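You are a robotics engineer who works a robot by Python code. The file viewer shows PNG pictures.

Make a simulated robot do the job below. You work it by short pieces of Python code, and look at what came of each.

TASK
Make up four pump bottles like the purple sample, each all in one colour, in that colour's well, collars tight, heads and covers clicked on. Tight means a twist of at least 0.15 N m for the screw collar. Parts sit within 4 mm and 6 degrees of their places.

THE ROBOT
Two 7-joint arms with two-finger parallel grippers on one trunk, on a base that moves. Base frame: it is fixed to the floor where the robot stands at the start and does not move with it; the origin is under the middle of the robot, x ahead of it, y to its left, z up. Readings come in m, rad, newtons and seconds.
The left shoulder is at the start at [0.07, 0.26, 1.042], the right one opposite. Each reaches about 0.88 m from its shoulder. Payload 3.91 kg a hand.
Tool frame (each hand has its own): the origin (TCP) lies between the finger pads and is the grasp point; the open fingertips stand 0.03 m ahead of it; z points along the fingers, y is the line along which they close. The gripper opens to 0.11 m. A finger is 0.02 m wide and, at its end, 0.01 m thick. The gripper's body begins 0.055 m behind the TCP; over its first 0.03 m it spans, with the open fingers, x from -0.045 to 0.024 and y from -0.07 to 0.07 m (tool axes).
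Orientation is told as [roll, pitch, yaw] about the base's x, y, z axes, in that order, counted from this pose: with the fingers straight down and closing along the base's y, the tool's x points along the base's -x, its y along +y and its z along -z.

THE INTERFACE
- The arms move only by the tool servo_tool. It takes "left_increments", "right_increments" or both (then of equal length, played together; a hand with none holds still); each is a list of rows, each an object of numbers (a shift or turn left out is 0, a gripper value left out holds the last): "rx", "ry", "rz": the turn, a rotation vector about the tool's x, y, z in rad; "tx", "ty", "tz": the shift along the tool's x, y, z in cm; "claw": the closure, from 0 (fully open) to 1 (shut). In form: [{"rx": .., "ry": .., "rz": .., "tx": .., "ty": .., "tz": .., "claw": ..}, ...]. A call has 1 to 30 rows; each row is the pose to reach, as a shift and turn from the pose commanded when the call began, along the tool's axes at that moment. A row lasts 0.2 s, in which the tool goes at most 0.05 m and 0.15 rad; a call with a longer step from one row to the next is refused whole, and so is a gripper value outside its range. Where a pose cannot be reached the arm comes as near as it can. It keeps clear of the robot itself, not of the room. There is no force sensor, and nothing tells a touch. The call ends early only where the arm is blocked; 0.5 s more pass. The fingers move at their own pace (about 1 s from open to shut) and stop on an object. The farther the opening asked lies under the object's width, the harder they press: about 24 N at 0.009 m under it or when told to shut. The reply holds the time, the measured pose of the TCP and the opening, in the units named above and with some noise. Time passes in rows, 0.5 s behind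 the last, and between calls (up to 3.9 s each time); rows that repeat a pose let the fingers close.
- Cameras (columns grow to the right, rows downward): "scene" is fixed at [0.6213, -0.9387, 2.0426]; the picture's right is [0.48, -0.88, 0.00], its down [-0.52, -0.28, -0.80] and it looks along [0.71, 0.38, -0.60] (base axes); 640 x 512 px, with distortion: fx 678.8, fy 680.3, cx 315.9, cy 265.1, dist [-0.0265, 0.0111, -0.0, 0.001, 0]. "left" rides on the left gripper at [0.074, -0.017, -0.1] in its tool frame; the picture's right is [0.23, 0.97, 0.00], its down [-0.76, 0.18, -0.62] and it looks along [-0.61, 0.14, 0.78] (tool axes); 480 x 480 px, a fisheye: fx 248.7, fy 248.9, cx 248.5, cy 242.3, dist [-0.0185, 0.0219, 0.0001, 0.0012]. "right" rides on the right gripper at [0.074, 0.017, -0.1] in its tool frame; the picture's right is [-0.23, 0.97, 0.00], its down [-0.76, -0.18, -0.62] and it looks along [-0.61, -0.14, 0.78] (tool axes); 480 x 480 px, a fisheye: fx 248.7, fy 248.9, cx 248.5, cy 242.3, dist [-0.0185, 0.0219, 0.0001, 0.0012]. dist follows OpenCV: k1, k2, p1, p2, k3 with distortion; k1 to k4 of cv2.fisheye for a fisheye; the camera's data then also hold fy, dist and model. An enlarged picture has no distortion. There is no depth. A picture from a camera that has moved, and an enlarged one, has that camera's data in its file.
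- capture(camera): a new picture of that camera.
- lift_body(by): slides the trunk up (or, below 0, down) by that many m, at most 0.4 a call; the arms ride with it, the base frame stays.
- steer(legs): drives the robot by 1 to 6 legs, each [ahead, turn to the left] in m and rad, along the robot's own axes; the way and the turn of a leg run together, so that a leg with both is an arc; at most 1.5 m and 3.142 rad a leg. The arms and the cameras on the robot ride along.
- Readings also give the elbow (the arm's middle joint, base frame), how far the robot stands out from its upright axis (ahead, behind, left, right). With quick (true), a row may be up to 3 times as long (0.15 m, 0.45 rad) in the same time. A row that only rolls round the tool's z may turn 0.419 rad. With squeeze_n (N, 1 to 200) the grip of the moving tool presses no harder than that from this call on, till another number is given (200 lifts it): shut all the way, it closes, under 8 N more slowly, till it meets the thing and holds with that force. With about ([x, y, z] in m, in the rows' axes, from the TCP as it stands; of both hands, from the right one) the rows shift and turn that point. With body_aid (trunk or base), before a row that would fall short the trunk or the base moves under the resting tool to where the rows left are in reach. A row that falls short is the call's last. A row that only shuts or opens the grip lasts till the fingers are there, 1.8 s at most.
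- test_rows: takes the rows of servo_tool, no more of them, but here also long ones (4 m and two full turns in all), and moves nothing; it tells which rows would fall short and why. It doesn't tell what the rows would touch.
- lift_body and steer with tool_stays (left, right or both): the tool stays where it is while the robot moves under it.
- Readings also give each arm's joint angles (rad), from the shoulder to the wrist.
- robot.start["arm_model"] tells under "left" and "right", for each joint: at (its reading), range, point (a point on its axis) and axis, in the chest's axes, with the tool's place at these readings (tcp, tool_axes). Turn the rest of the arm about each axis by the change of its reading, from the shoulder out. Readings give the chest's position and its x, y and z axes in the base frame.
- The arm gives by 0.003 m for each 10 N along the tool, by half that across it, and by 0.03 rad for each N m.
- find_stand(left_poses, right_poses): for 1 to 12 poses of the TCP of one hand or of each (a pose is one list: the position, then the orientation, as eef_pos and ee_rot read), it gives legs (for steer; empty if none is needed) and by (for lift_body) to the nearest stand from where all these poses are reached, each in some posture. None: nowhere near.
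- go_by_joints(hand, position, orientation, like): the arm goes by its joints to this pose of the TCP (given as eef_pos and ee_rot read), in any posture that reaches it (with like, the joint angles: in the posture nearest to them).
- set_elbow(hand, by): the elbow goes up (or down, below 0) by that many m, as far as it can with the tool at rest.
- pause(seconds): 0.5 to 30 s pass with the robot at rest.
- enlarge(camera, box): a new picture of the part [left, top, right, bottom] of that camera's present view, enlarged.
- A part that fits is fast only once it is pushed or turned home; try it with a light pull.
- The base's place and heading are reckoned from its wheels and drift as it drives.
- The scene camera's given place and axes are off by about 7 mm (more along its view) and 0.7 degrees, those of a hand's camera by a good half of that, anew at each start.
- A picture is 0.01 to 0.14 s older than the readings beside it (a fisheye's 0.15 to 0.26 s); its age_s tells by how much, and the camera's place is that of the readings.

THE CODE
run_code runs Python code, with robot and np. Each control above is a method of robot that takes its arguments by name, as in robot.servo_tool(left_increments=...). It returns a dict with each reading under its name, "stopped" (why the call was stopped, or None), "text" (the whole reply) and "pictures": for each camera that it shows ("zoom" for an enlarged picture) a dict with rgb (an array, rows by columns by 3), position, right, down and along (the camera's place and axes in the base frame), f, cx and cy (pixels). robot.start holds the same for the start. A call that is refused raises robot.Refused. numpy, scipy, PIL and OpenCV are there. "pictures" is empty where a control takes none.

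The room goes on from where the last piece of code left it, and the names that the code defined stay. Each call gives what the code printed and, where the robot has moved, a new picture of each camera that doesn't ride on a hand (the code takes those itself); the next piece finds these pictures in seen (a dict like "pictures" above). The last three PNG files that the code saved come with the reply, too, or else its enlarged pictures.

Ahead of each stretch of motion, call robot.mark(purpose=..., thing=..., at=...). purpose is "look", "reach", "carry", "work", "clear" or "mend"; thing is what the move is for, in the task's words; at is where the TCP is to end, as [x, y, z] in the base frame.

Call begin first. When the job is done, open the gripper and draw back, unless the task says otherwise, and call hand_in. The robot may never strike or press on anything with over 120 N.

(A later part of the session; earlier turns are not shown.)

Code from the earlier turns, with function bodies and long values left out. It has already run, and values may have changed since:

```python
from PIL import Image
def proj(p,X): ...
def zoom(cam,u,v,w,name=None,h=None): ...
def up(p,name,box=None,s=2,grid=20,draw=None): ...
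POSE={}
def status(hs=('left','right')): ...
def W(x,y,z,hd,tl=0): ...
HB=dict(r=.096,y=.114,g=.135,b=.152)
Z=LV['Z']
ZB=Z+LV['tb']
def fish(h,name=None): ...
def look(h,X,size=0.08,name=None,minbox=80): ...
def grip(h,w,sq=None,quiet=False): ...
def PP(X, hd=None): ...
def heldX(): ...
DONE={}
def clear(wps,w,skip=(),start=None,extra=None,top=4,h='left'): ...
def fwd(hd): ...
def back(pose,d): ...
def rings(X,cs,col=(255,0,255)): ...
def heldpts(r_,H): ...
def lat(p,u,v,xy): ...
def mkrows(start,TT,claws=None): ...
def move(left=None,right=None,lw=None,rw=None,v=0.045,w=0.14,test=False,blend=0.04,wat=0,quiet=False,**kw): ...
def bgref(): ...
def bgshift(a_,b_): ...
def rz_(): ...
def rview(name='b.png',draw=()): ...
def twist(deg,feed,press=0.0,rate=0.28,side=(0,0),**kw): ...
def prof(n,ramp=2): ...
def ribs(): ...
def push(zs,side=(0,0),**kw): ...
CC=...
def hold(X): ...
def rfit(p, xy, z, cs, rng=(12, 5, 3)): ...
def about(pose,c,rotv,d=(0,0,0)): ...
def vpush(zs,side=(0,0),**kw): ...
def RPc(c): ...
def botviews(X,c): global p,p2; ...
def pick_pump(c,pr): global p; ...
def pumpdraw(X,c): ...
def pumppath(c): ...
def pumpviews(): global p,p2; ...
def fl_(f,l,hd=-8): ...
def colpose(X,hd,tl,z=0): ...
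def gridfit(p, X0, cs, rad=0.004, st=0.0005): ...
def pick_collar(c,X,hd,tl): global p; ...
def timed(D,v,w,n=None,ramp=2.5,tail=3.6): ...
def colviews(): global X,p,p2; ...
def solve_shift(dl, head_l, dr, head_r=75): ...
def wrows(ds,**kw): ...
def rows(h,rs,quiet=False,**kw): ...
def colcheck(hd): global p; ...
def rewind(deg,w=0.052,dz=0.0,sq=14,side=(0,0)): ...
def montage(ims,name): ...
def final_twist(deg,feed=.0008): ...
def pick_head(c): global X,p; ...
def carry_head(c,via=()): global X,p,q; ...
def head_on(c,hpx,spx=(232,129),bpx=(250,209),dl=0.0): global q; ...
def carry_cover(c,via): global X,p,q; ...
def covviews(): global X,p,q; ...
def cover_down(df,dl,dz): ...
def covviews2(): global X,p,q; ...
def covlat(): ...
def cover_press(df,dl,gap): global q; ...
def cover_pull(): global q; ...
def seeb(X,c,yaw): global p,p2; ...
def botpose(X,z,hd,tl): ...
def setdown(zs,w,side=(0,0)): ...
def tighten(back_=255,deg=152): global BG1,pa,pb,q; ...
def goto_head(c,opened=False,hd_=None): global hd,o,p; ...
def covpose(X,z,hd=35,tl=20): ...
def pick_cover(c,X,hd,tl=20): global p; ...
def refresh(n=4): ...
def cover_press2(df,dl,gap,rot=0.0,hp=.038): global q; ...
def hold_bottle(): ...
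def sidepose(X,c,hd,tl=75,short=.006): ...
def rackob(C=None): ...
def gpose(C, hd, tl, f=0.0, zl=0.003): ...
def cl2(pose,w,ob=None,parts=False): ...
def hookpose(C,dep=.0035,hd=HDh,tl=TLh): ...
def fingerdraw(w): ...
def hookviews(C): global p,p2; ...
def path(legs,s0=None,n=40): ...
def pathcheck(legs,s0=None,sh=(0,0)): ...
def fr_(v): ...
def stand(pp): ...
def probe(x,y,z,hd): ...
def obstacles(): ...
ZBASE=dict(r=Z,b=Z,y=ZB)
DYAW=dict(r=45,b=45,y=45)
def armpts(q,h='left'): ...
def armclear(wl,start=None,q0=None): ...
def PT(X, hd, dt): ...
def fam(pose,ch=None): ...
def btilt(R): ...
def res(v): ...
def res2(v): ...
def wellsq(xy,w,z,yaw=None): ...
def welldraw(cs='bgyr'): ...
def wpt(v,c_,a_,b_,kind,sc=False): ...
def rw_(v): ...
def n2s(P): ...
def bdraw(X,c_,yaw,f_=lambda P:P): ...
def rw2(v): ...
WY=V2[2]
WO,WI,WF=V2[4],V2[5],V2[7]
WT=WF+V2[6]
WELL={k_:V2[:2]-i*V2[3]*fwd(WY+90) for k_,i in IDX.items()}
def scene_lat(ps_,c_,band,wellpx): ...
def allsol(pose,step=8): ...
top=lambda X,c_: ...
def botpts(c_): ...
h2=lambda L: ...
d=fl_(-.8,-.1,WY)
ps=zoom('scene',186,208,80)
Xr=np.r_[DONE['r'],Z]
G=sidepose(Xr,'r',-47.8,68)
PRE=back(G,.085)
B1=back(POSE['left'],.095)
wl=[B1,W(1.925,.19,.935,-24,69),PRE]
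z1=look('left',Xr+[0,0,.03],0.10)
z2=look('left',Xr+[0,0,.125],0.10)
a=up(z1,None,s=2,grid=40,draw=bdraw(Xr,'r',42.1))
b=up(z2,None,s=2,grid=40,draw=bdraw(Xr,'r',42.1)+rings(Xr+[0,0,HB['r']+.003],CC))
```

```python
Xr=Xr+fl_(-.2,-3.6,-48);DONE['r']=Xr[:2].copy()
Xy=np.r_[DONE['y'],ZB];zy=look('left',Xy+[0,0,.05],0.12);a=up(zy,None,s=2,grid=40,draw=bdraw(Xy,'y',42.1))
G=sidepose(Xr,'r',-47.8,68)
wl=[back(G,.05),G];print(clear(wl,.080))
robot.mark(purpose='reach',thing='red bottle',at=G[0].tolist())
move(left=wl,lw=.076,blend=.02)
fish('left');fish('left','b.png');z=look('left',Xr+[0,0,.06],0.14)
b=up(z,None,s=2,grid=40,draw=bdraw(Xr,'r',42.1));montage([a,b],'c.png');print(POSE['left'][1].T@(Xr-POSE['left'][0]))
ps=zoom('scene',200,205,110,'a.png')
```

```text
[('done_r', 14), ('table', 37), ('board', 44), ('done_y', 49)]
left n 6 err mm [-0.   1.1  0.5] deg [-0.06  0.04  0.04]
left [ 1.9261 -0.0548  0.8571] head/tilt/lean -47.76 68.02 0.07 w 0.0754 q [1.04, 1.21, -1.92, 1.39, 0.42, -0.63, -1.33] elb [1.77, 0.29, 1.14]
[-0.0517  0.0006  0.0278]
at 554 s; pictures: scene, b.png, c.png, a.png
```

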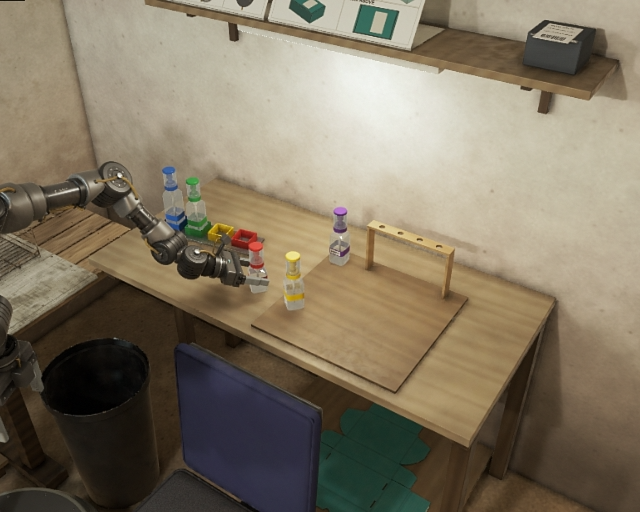

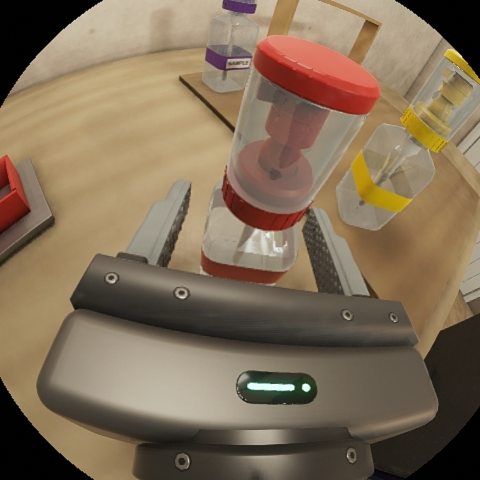

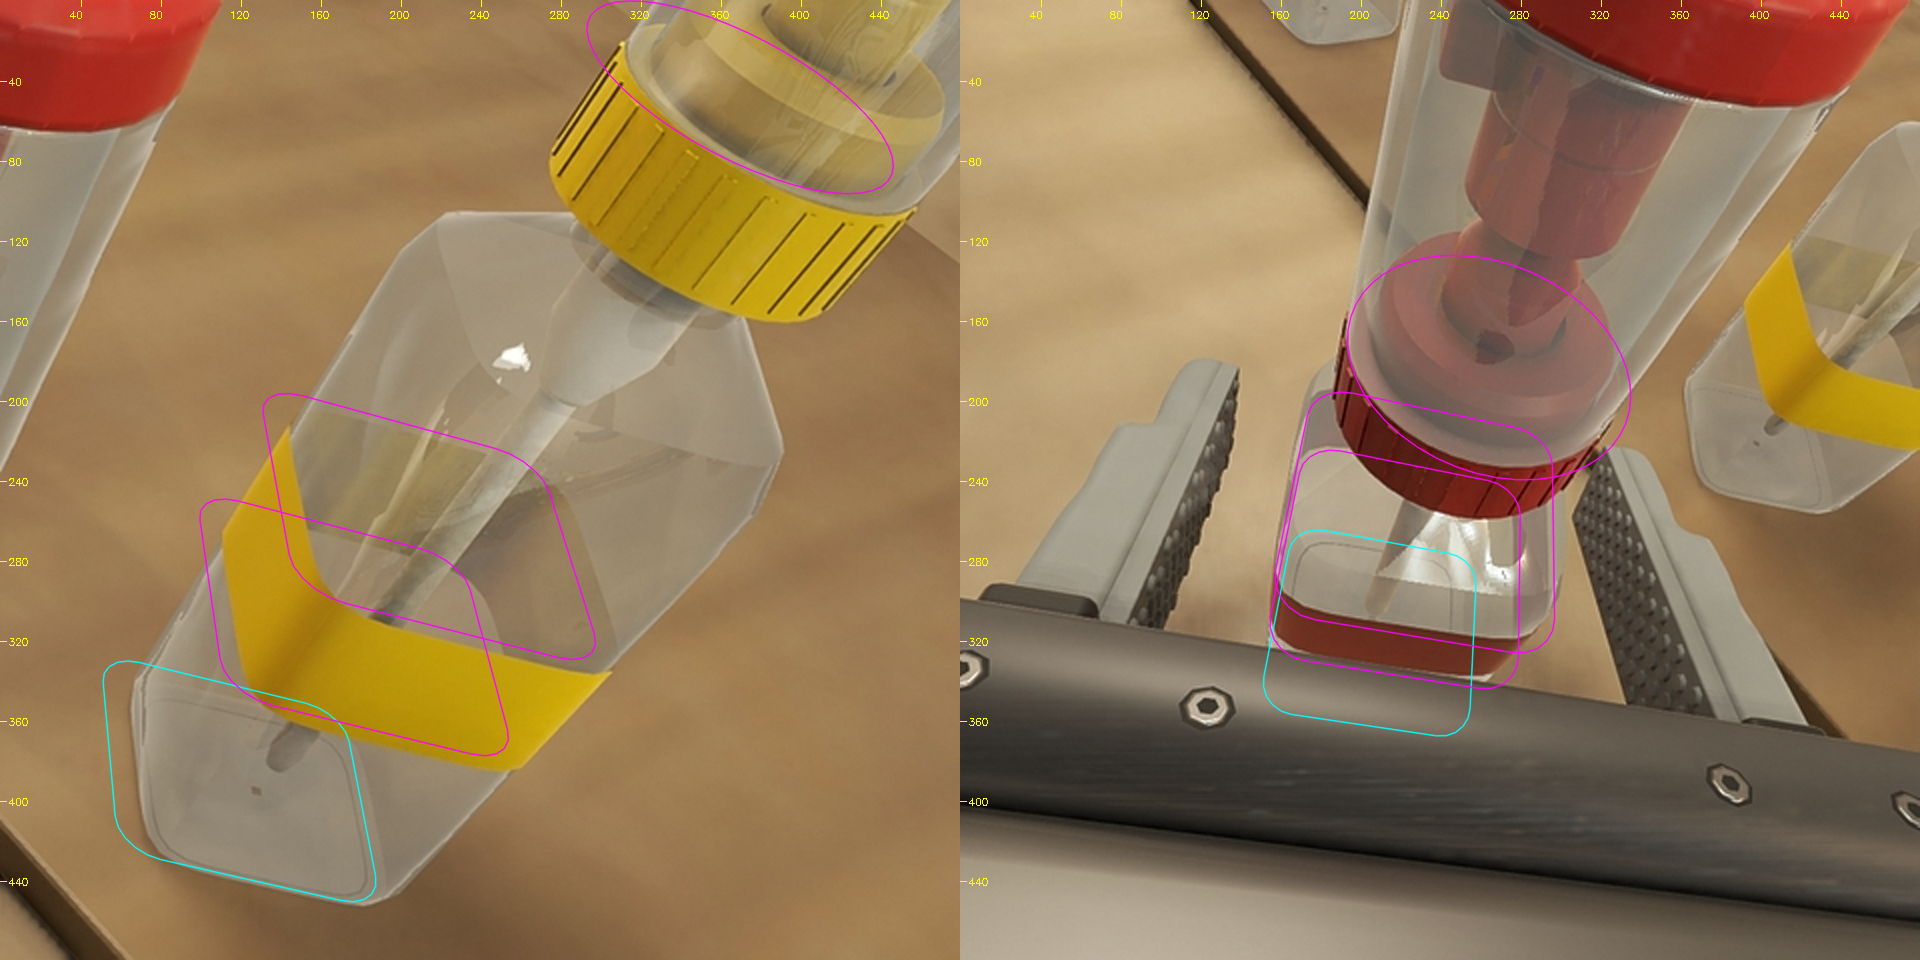

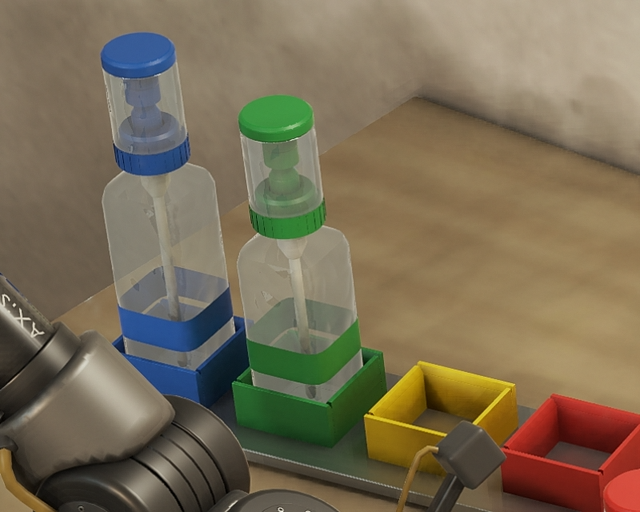

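```python
grip('left',0.0,sq=25)
Xr=Xr+fl_(2.2,.5,-48)
fish('left');fish('left');z=look('left',Xr+[0,0,.06],0.11)
up(z,'c.png',s=2,grid=40,draw=bdraw(Xr,'r',42.1));print(POSE['left'][1].T@(Xr-POSE['left'][0]))
DONE['y']=DONE['y']+fl_(-2.5,-5,-48)[:2]
```

```text
left [ 1.9257 -0.0547  0.8572] head/tilt/lean -47.79 68.03 -0.09 w 0.0498 q [1.03, 1.21, -1.92, 1.39, 0.42, -0.64, -1.34] elb [1.77, 0.29, 1.14]
[-0.0509  0.      0.0302]
at 556 s; pictures: scene, c.png
```

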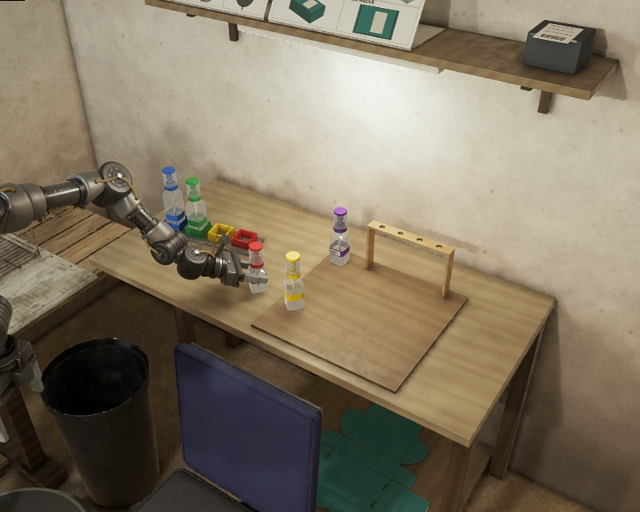

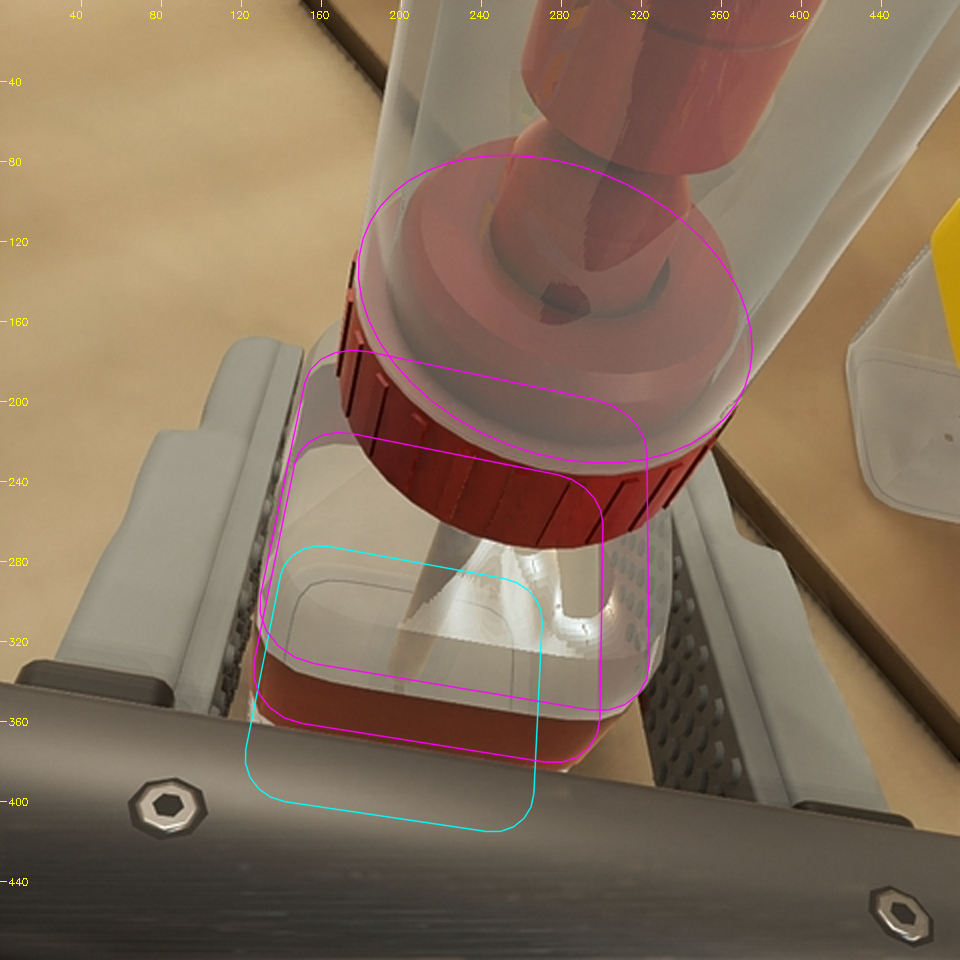

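```python
c='r';hold(Xr+fl_(-1.2,.3,-48));DONE.pop('r')
Xw=np.r_[WELL['r'],WT+.010]+fl_(1.5,-1.5,WY)
wl=[PP(Xr+[.006,.012,.034],-44),PP([2.025,.065,.858],-8),PP(Xw,WY)]
print(clear(wl,.05,extra=botpts('r'),top=6),armclear(wl))
robot.mark(purpose='carry',thing='red bottle',at=wl[-1][0].tolist())
move(left=wl,v=.042)
fish('left');fish('left','b.png');print(heldX())
z=look('left',np.r_[WELL['r'],WT]+fl_(20,20,WY),0.16)
up(z,'c.png',s=2,grid=40,draw=bdraw(heldX(),'r',WY)[1:]+[(wellsq(WELL[k_],WO,WT),(255,255,0)) for k_ in 'gyr']);
ps=zoom('scene',243,231,44)
Image.fromarray(ps['rgb']).resize((1280,1024),Image.LANCZOS).save('a.png')
```

```text
held at [-0.0514 -0.0001  0.0291]
[('table', 0), ('well_r', 12), ('well_y', 32), ('board', 51), ('done_y', 65), ('done_g', 85)] ('q end', [1.04, 1.21, -1.57, 1.02, -0.4, -0.96, -0.71], 'err 0.0001', 'min margin 0.65', [('table', 75), ('well_r', 147), ('well_y', 154)])
left n 11 err mm [-0.8  1.1 -2.1] deg [ 0.02 -0.21  0.14]
left [2.092  0.0899 0.9005] head/tilt/lean 2.96 68.25 -0.0 w 0.0498 q [1.02, 1.21, -1.55, 1.02, -0.39, -0.98, -0.71] elb [1.77, 0.29, 1.14]
[2.0999 0.0904 0.8421]
at 558 s; pictures: scene, b.png, c.png, a.png
```

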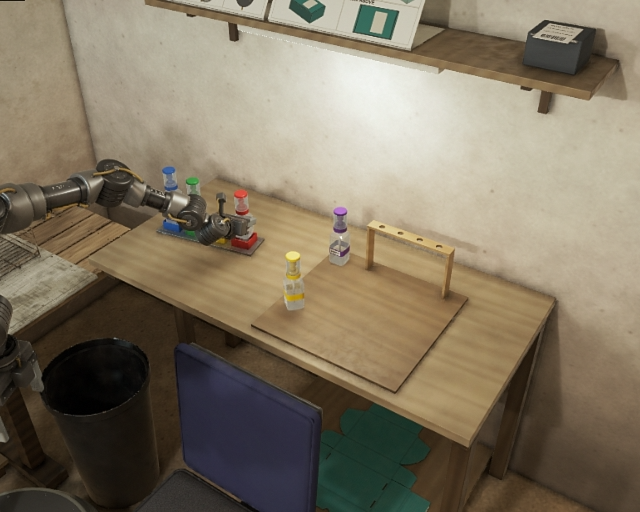

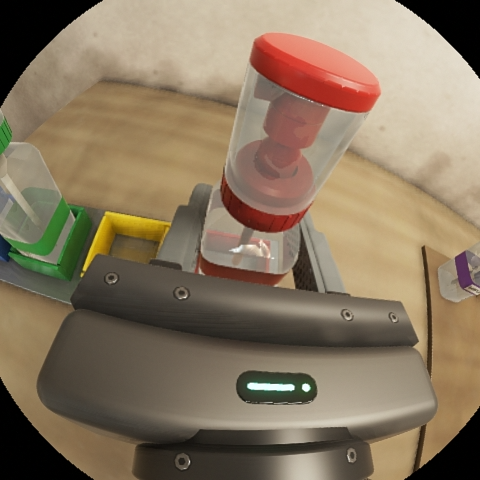

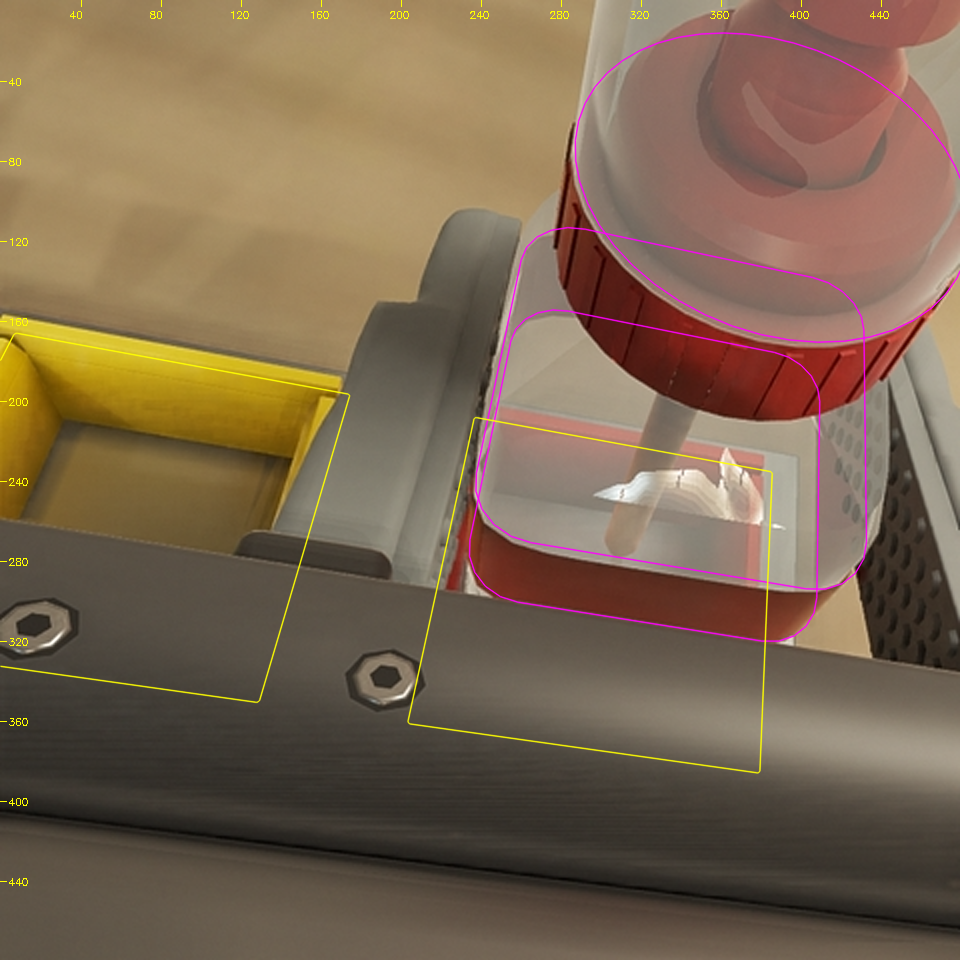

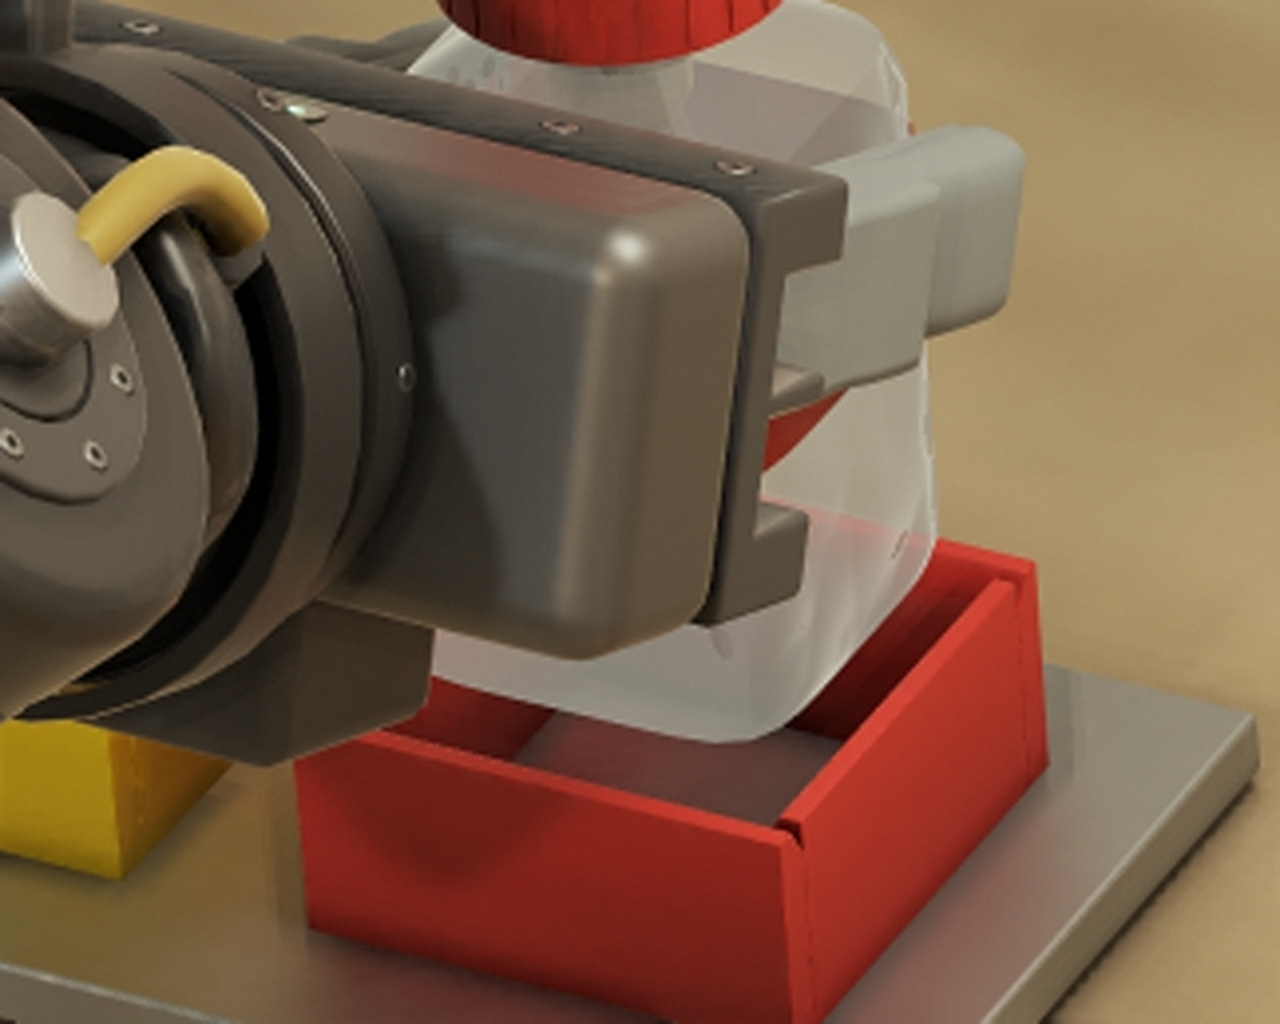

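```python
xy=n2s(np.r_[WELL['r'],0])[0,:2]
for nm,u in [('wellL',(297,760)),('wellLb',(309,925)),('wellR',(1035,563)),('wellRb',(1048,765)),('botR',(935,510)),('botR2',(925,380)),('colL',(438,2)),('colR',(785,0))]: print(nm,lat(ps,u[0]/2,u[1]/2,xy))
dw=fl_(3.3,1.5,WY)[:2]
z=look('left',np.r_[WELL['r'],WT]+fl_(15,0,WY),0.085,minbox=60);z2=look('left',np.r_[WELL['y'],WT]+fl_(0,30,WY),0.17,minbox=60)
dr=[(wellsq(WELL[k_]+dw,WO,WT),(0,0,255)) for k_ in 'gyr']+[(wellsq(WELL[k_]+dw,WI,WF),(0,255,255)) for k_ in 'yr']
montage([up(z2,None,s=2,grid=40,draw=dr),up(z,None,s=2,grid=40,draw=dr+bdraw(heldX(),'r',WY)[1:])],'c.png')
```

```text
wellL (-43.9, 0.8288)
wellLb (-44.2, 0.8065)
wellR (39.0, 0.848)
wellRb (39.0, 0.8208)
botR (28.3, 0.8556)
botR2 (28.2, 0.8728)
colL (-21.5, 0.9256)
colR (15.8, 0.9228)
at 558 s; pictures: c.png
```

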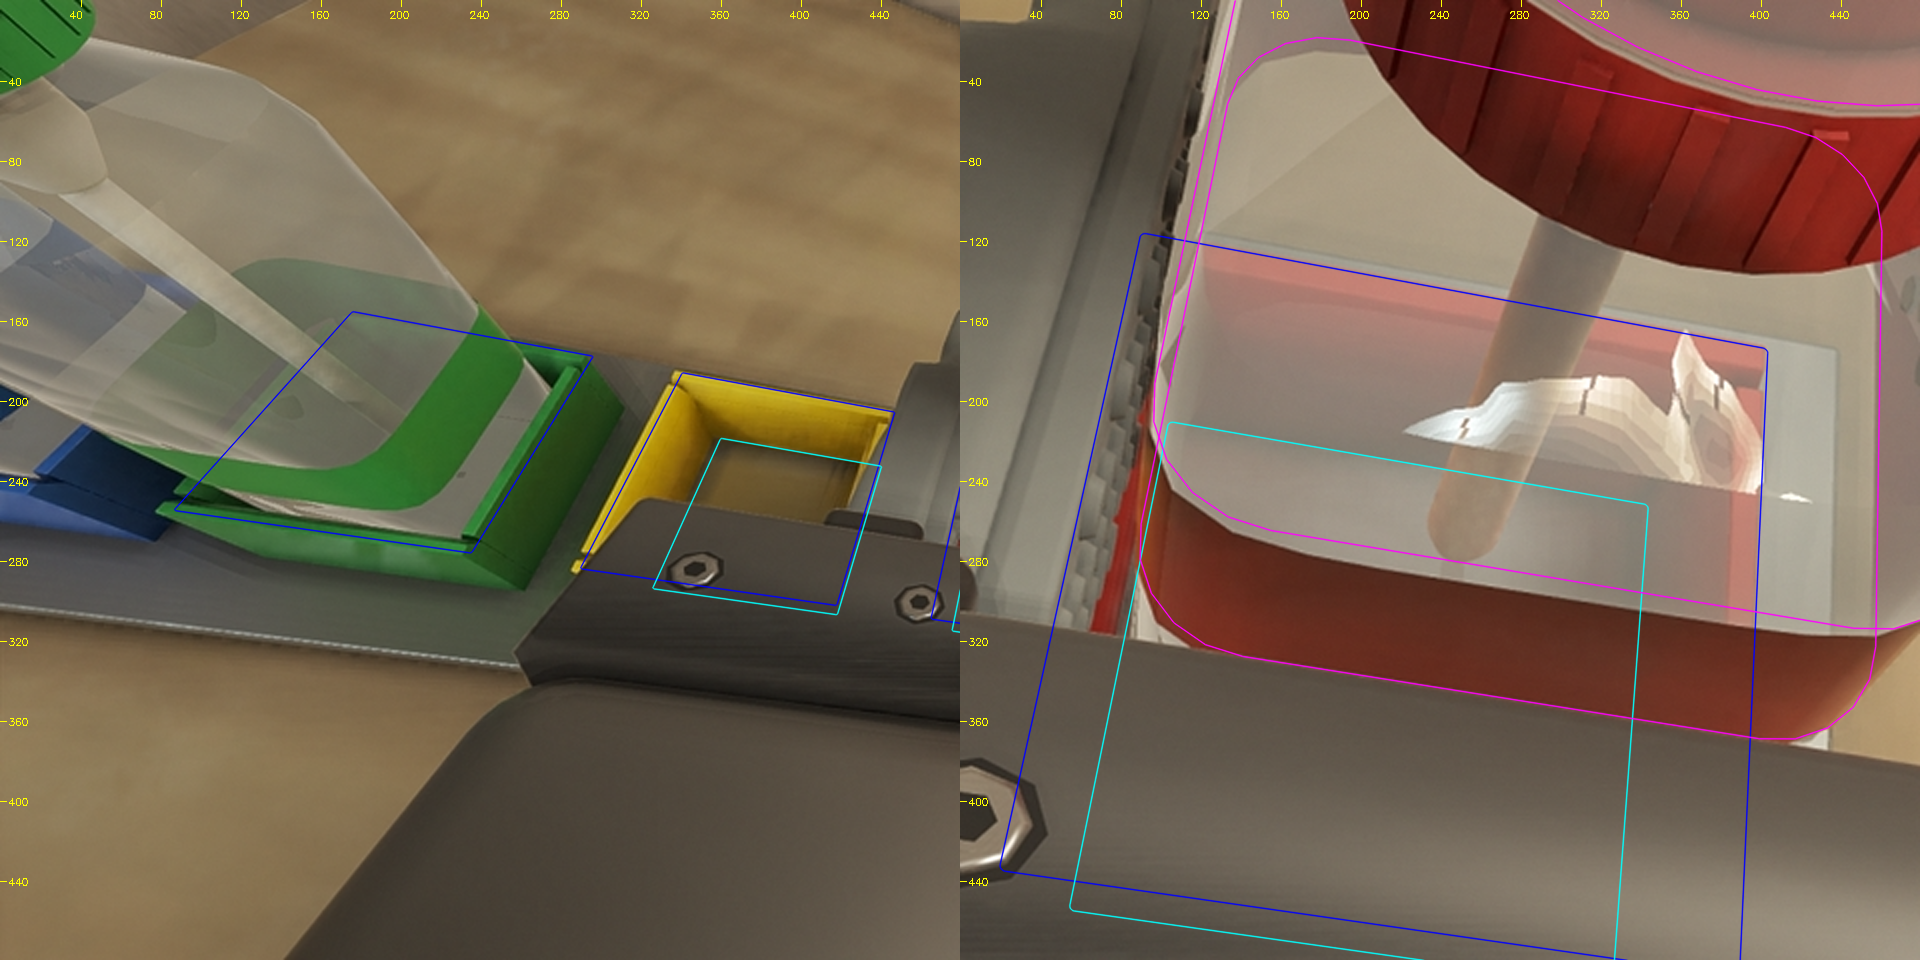

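```python
from scipy.optimize import least_squares
def corner(k_,f_,l_,d_): return np.r_[WELL[k_],WT]+fl_(f_*WO*500,l_*WO*500,WY)+fl_(d_[0],d_[1],WY)+[0,0,d_[2]/1000]
obs=[(z2,'g',-1,1,(77.5,255)),(z2,'g',-1,-1,(232,277)),(z2,'g',1,-1,(294,176)),(z2,'y',1,1,(337,184.5)),(z2,'y',-1,1,(284.5,285.5)),(z,'r',1,-1,(402.5,173))]
def res(d_): return np.concatenate([(proj(p_,corner(k_,f_,l_,d_))-u)/p_['f']*200 for p_,k_,f_,l_,u in obs])
s_=least_squares(res,[0,0,0]);print(s_.x.round(2),res(s_.x).round(2))
print((heldX()-np.r_[WELL['r'],WT])@np.array([fl_(1e3,0,WY),fl_(0,1e3,WY),[0,0,1]]).T*1000)
```

```text
[2.05 1.83 2.26] [ 0.48 -0.01 -1.15 -0.2  -0.81  0.45  0.52  0.38  0.58 -0.56  0.44  0.11]
[ 1.0152 -0.3513  7.9543]
at 558 s; pictures: none, as the robot has not moved
```

```python
d=fl_(1.6,1.9,WY)
robot.mark(purpose='carry',thing='red bottle',at=(POSE['left'][0]+d+[0,0,-.0345]).tolist())
wrows([d*.7+[0,0,-.002]]+[d+[0,0,-z_] for z_ in (.005,.009,.014,.020,.026,.031,.0335)])
ps=zoom('scene',240,222,70)
Image.fromarray(ps['rgb']).resize((1280,1024),Image.LANCZOS).save('a.png');fish('left','b.png');print(heldX())
```

```text
left [2.0935 0.0899 0.8686] head/tilt/lean 2.9 68.28 -0.2 w 0.0498 q [0.96, 1.14, -1.57, 0.92, -0.32, -0.93, -0.7] elb [1.76, 0.27, 1.13]
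right [ 1.0963 -0.0653  1.1319] head/tilt/lean 105.02 0.02 -0.1 w 0.1099 q [2.2, 0.4, -1.71, 2.32, -1.24, 0.5, -2.75] elb [0.86, -0.12, 1.44]
[2.1015 0.0906 0.8101]
at 560 s; pictures: scene, a.png, b.png
```

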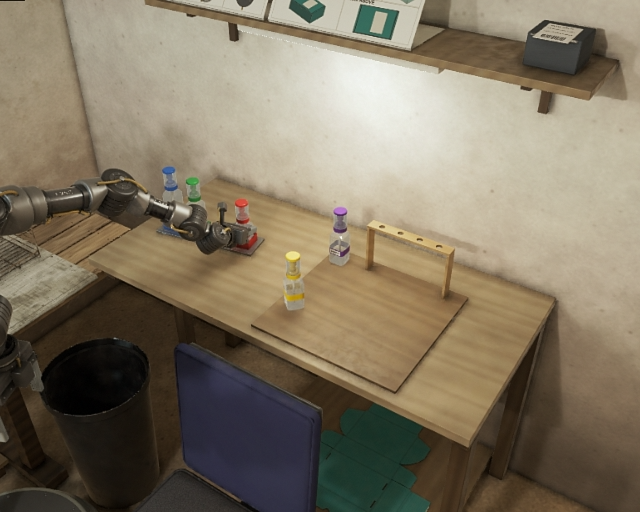

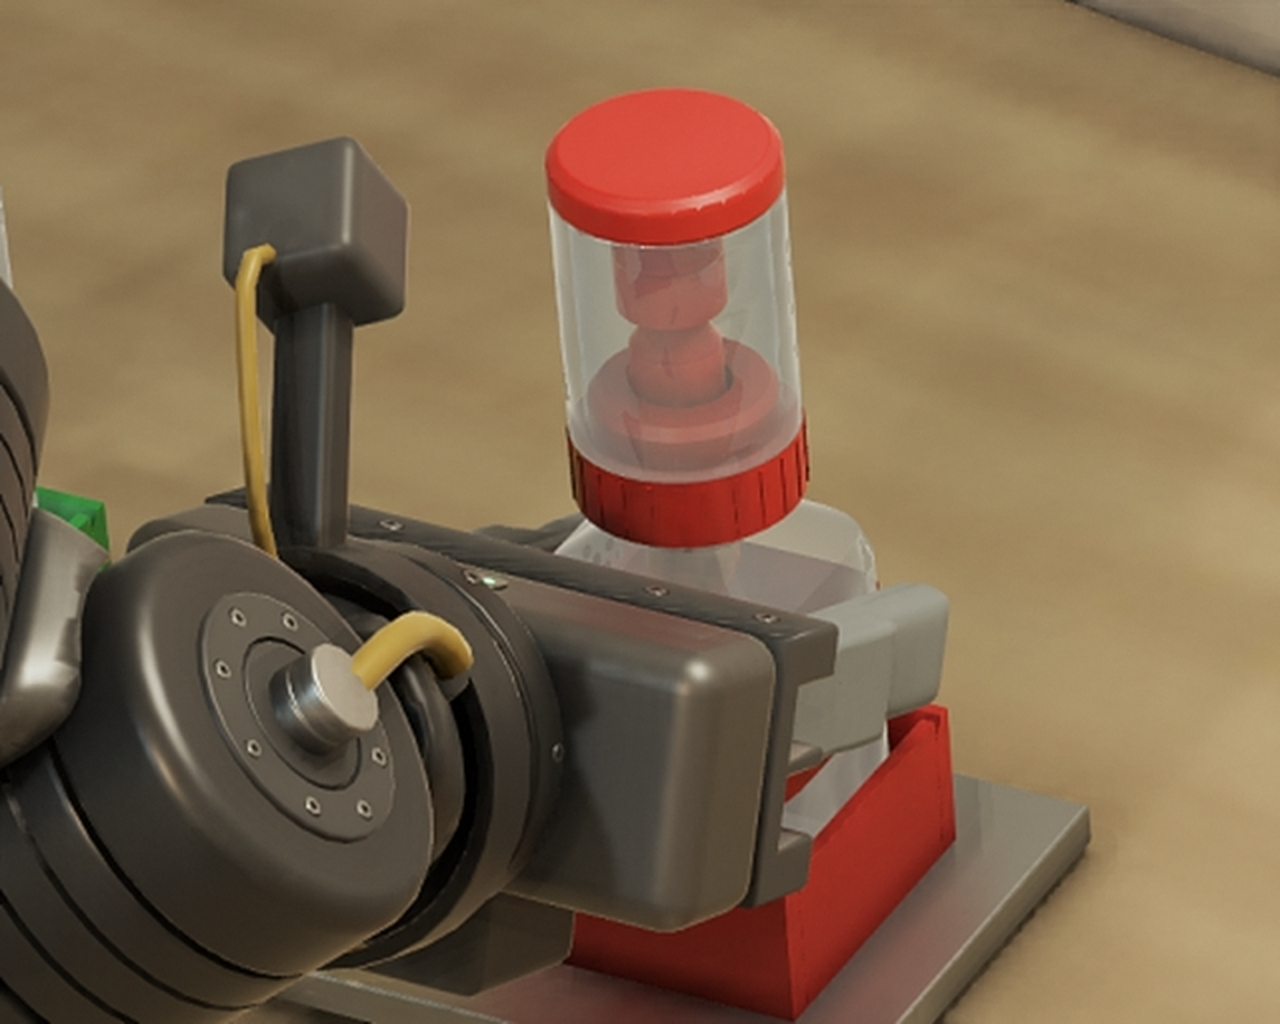

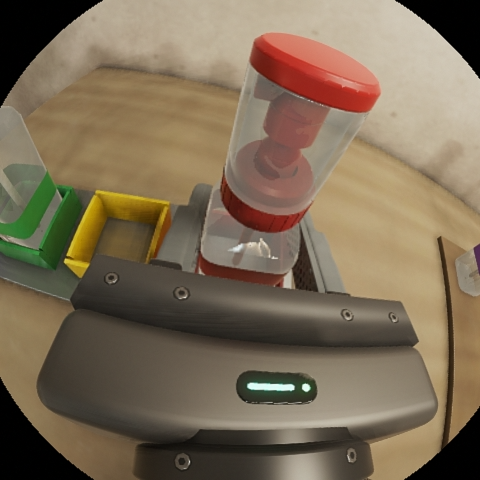

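```python
for nm,u in [('top',(665,146)),('colL',(567,435)),('colR',(807,418)),('wellLb',(571,962)),('wellRb',(955,840)),('wellR',(947,708))]: print(nm,lat(ps,u[0]/2,u[1]/2,xy))
print('expect top',WF+HB['r']+.059,'seat',WF+HB['r']+.003)
fish('left');z2=look('left',np.r_[WELL['y'],WT]+fl_(0,30,WY),0.17,minbox=60)
up(z2,'c.png',s=2,grid=40,draw=[(wellsq(WELL[k_]+fl_(2,1.8,WY)[:2],WO,WT+.0023),(0,0,255)) for k_ in 'gyr']);print(heldX())
```

```text
top (-2.3, 0.964)
colL (-22.5, 0.9086)
colR (18.1, 0.9087)
wellLb (-29.4, 0.8003)
wellRb (38.7, 0.8205)
wellR (38.7, 0.8481)
expect top 0.960817249094988 seat 0.904817249094988
[2.1015 0.0906 0.8101]
at 560 s; pictures: c.png
```

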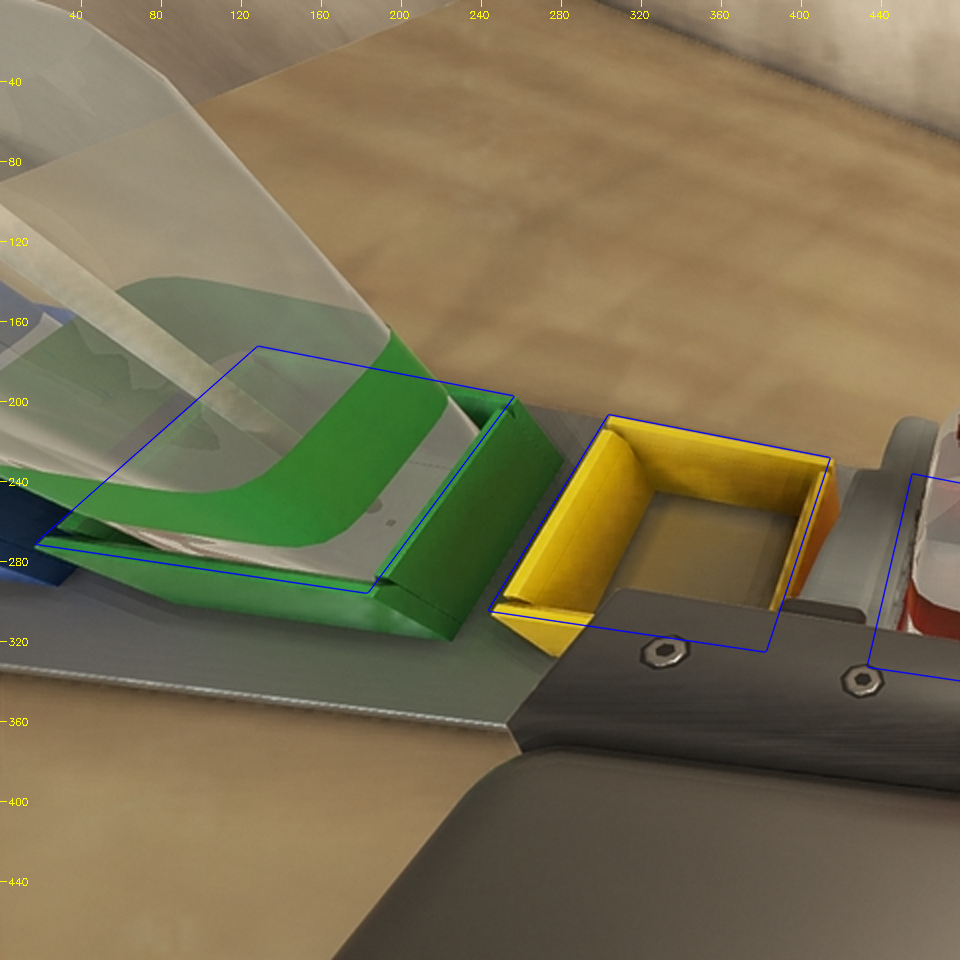

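```python
setdown([.0028],.066);status(['left'])
DONE['r']=WELL['r']+fl_(2,1,WY)[:2];ZBASE['r']=WF;DYAW['r']=WY
c='y';Xy=np.r_[DONE['y'],ZB];G=sidepose(Xy,'y',-47.8,68);PRE=back(G,.085)
B1=back(POSE['left'],.095);wl=[B1,W(1.915,0.0,.925,-26,68),PRE]
print(clear(wl,.066,top=4),armclear(wl),clear([G],.082,start=PRE,top=5));move(left=wl,test=True,blend=.035)
```

```text
left [2.0938 0.089  0.8647] head/tilt/lean 2.83 68.33 -0.16 w 0.0657 q [0.96, 1.13, -1.57, 0.9, -0.32, -0.92, -0.7] elb [1.76, 0.27, 1.12]
[('done_r', 5), ('well_r', 13), ('well_y', 17), ('done_y', 31)] ('q end', [1.26, 1.13, -1.94, 1.61, 0.21, -0.91, -1.32], 'err 0.0002', 'min margin 0.63', [('table', 78), ('backrest', 89), ('done_r', 108)]) [('done_y', 15), ('board', 57), ('table', 66), ('backrest', 91), ('sample', 164)]
left 13 rows; sim [ 1.2622  1.1294 -1.9384  1.6116  0.2116 -0.9131 -1.3166] 0.00017257254773613023
every row is in reach
at 561 s; pictures: scene
```

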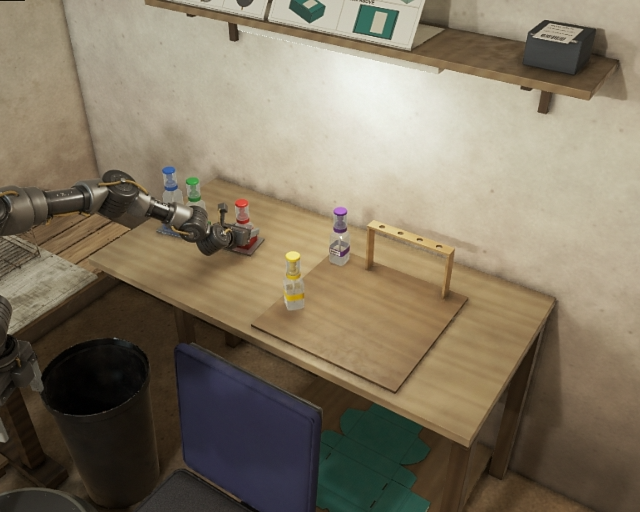

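```python
robot.mark(purpose='reach',thing='yellow bottle',at=PRE[0].tolist())
move(left=wl,lw=.086,wat=.45,blend=.035)
fish('left');fish('left','b.png')
z1=look('left',Xy+[0,0,.03],0.10);z2=look('left',Xy+[0,0,.145],0.10)
a=up(z1,None,s=2,grid=40,draw=bdraw(Xy,'y',42.1));b=up(z2,None,s=2,grid=40,draw=bdraw(Xy,'y',42.1)+rings(Xy+[0,0,HB['y']+.003],CC))
montage([a,b],'c.png')
```

```text
left n 13 err mm [-0.1 -0.1  3.1] deg [-0.02  0.1  -0.07]
left [ 1.8404 -0.1344  0.9212] head/tilt/lean -47.87 67.95 0.09 w 0.0858 q [1.26, 1.13, -1.94, 1.62, 0.21, -0.92, -1.31] elb [1.77, 0.25, 1.17]
at 564 s; pictures: scene, b.png, c.png
```

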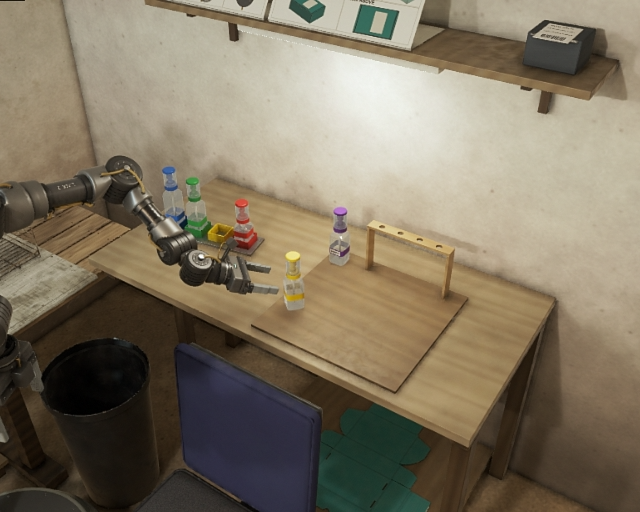

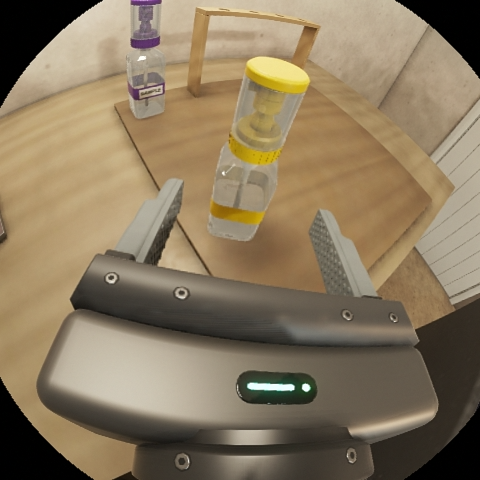

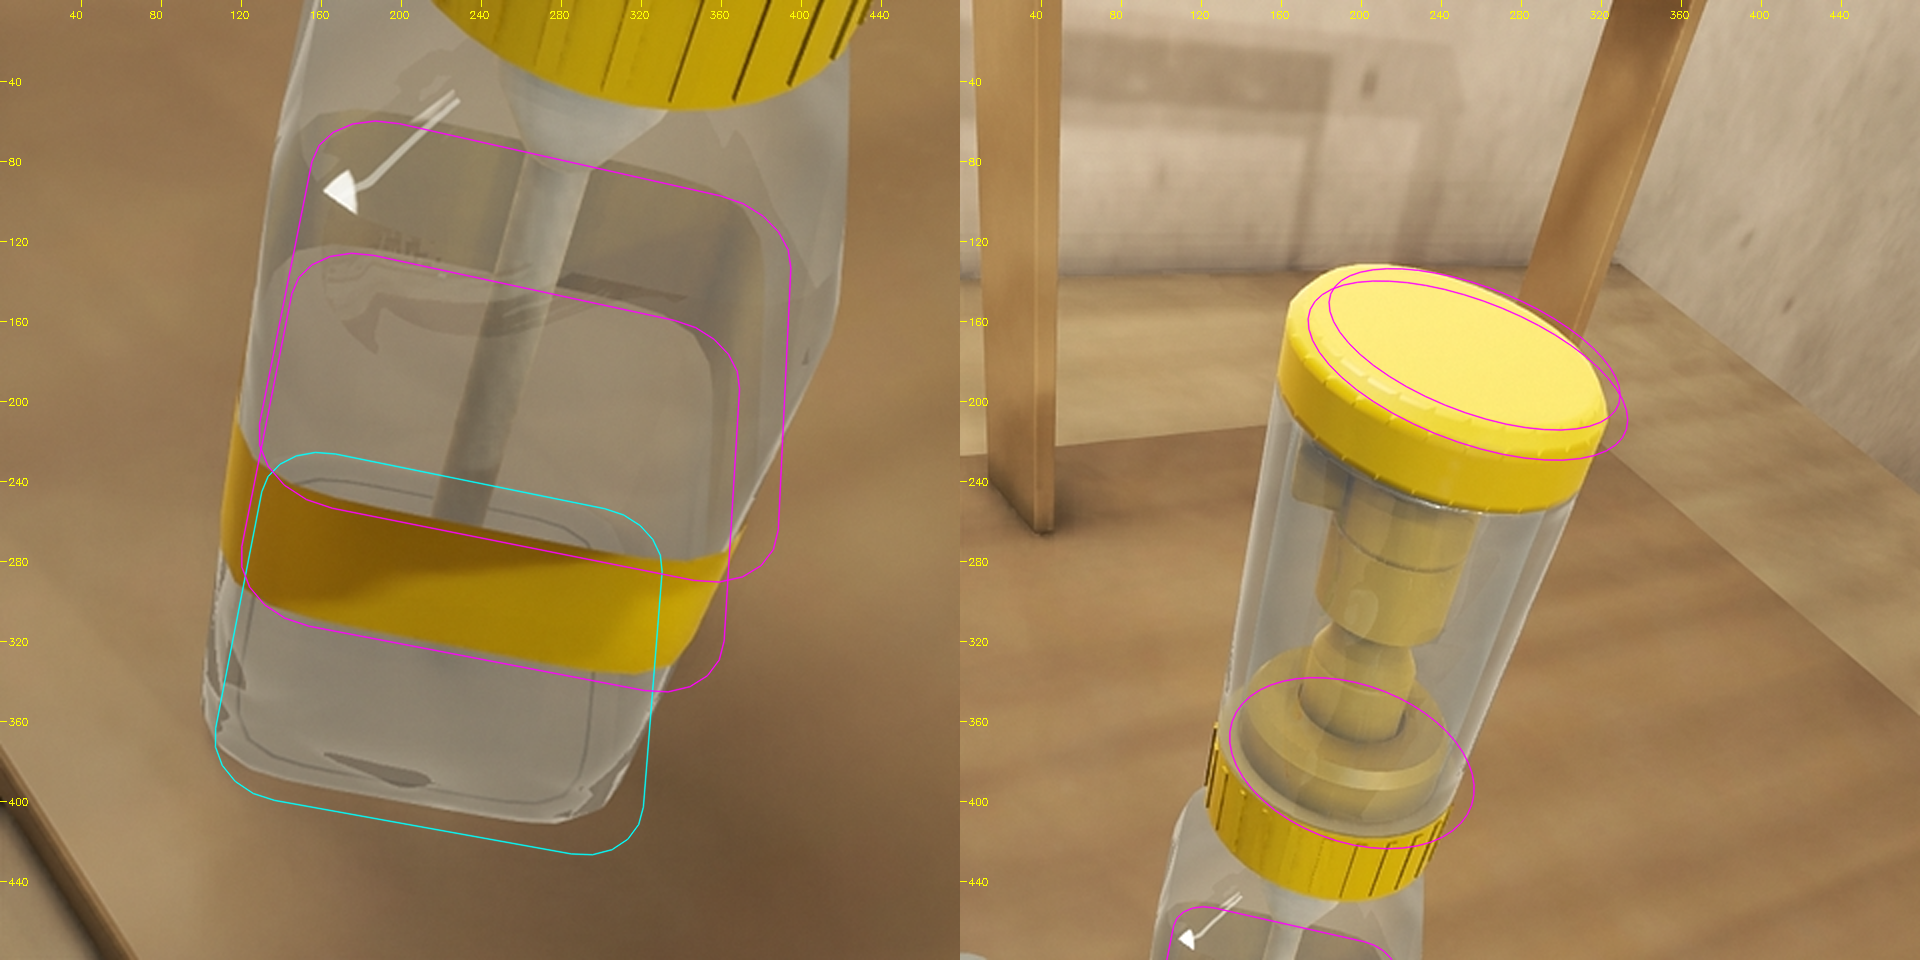

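```python
Xy=Xy+fl_(1.3,3.0,-48);DONE['y']=Xy[:2].copy()
G=sidepose(Xy,'y',-47.8,68)
wl=[back(G,.05),G];print(clear(wl,.080))
robot.mark(purpose='reach',thing='yellow bottle',at=G[0].tolist())
move(left=wl,lw=.076,blend=.02)
fish('left');fish('left','b.png');z=look('left',Xy+[0,0,.08],0.11)
up(z,'c.png',s=2,grid=40,draw=bdraw(Xy,'y',42.1));print(POSE['left'][1].T@(Xy-POSE['left'][0]))
ps=zoom('scene',210,210,120,'a.png')
```

```text
[('done_y', 14), ('board', 57), ('table', 66), ('backrest', 93)]
left n 6 err mm [-0.2  1.1 -1.2] deg [-0.03  0.12 -0.06]
left [ 1.8963 -0.1905  0.885 ] head/tilt/lean -47.86 67.94 0.11 w 0.0757 q [1.23, 0.94, -1.94, 1.17, 0.13, -0.66, -1.18] elb [1.74, 0.18, 1.14]
[-0.0685  0.0004  0.0348]
at 566 s; pictures: scene, b.png, c.png, a.png
```

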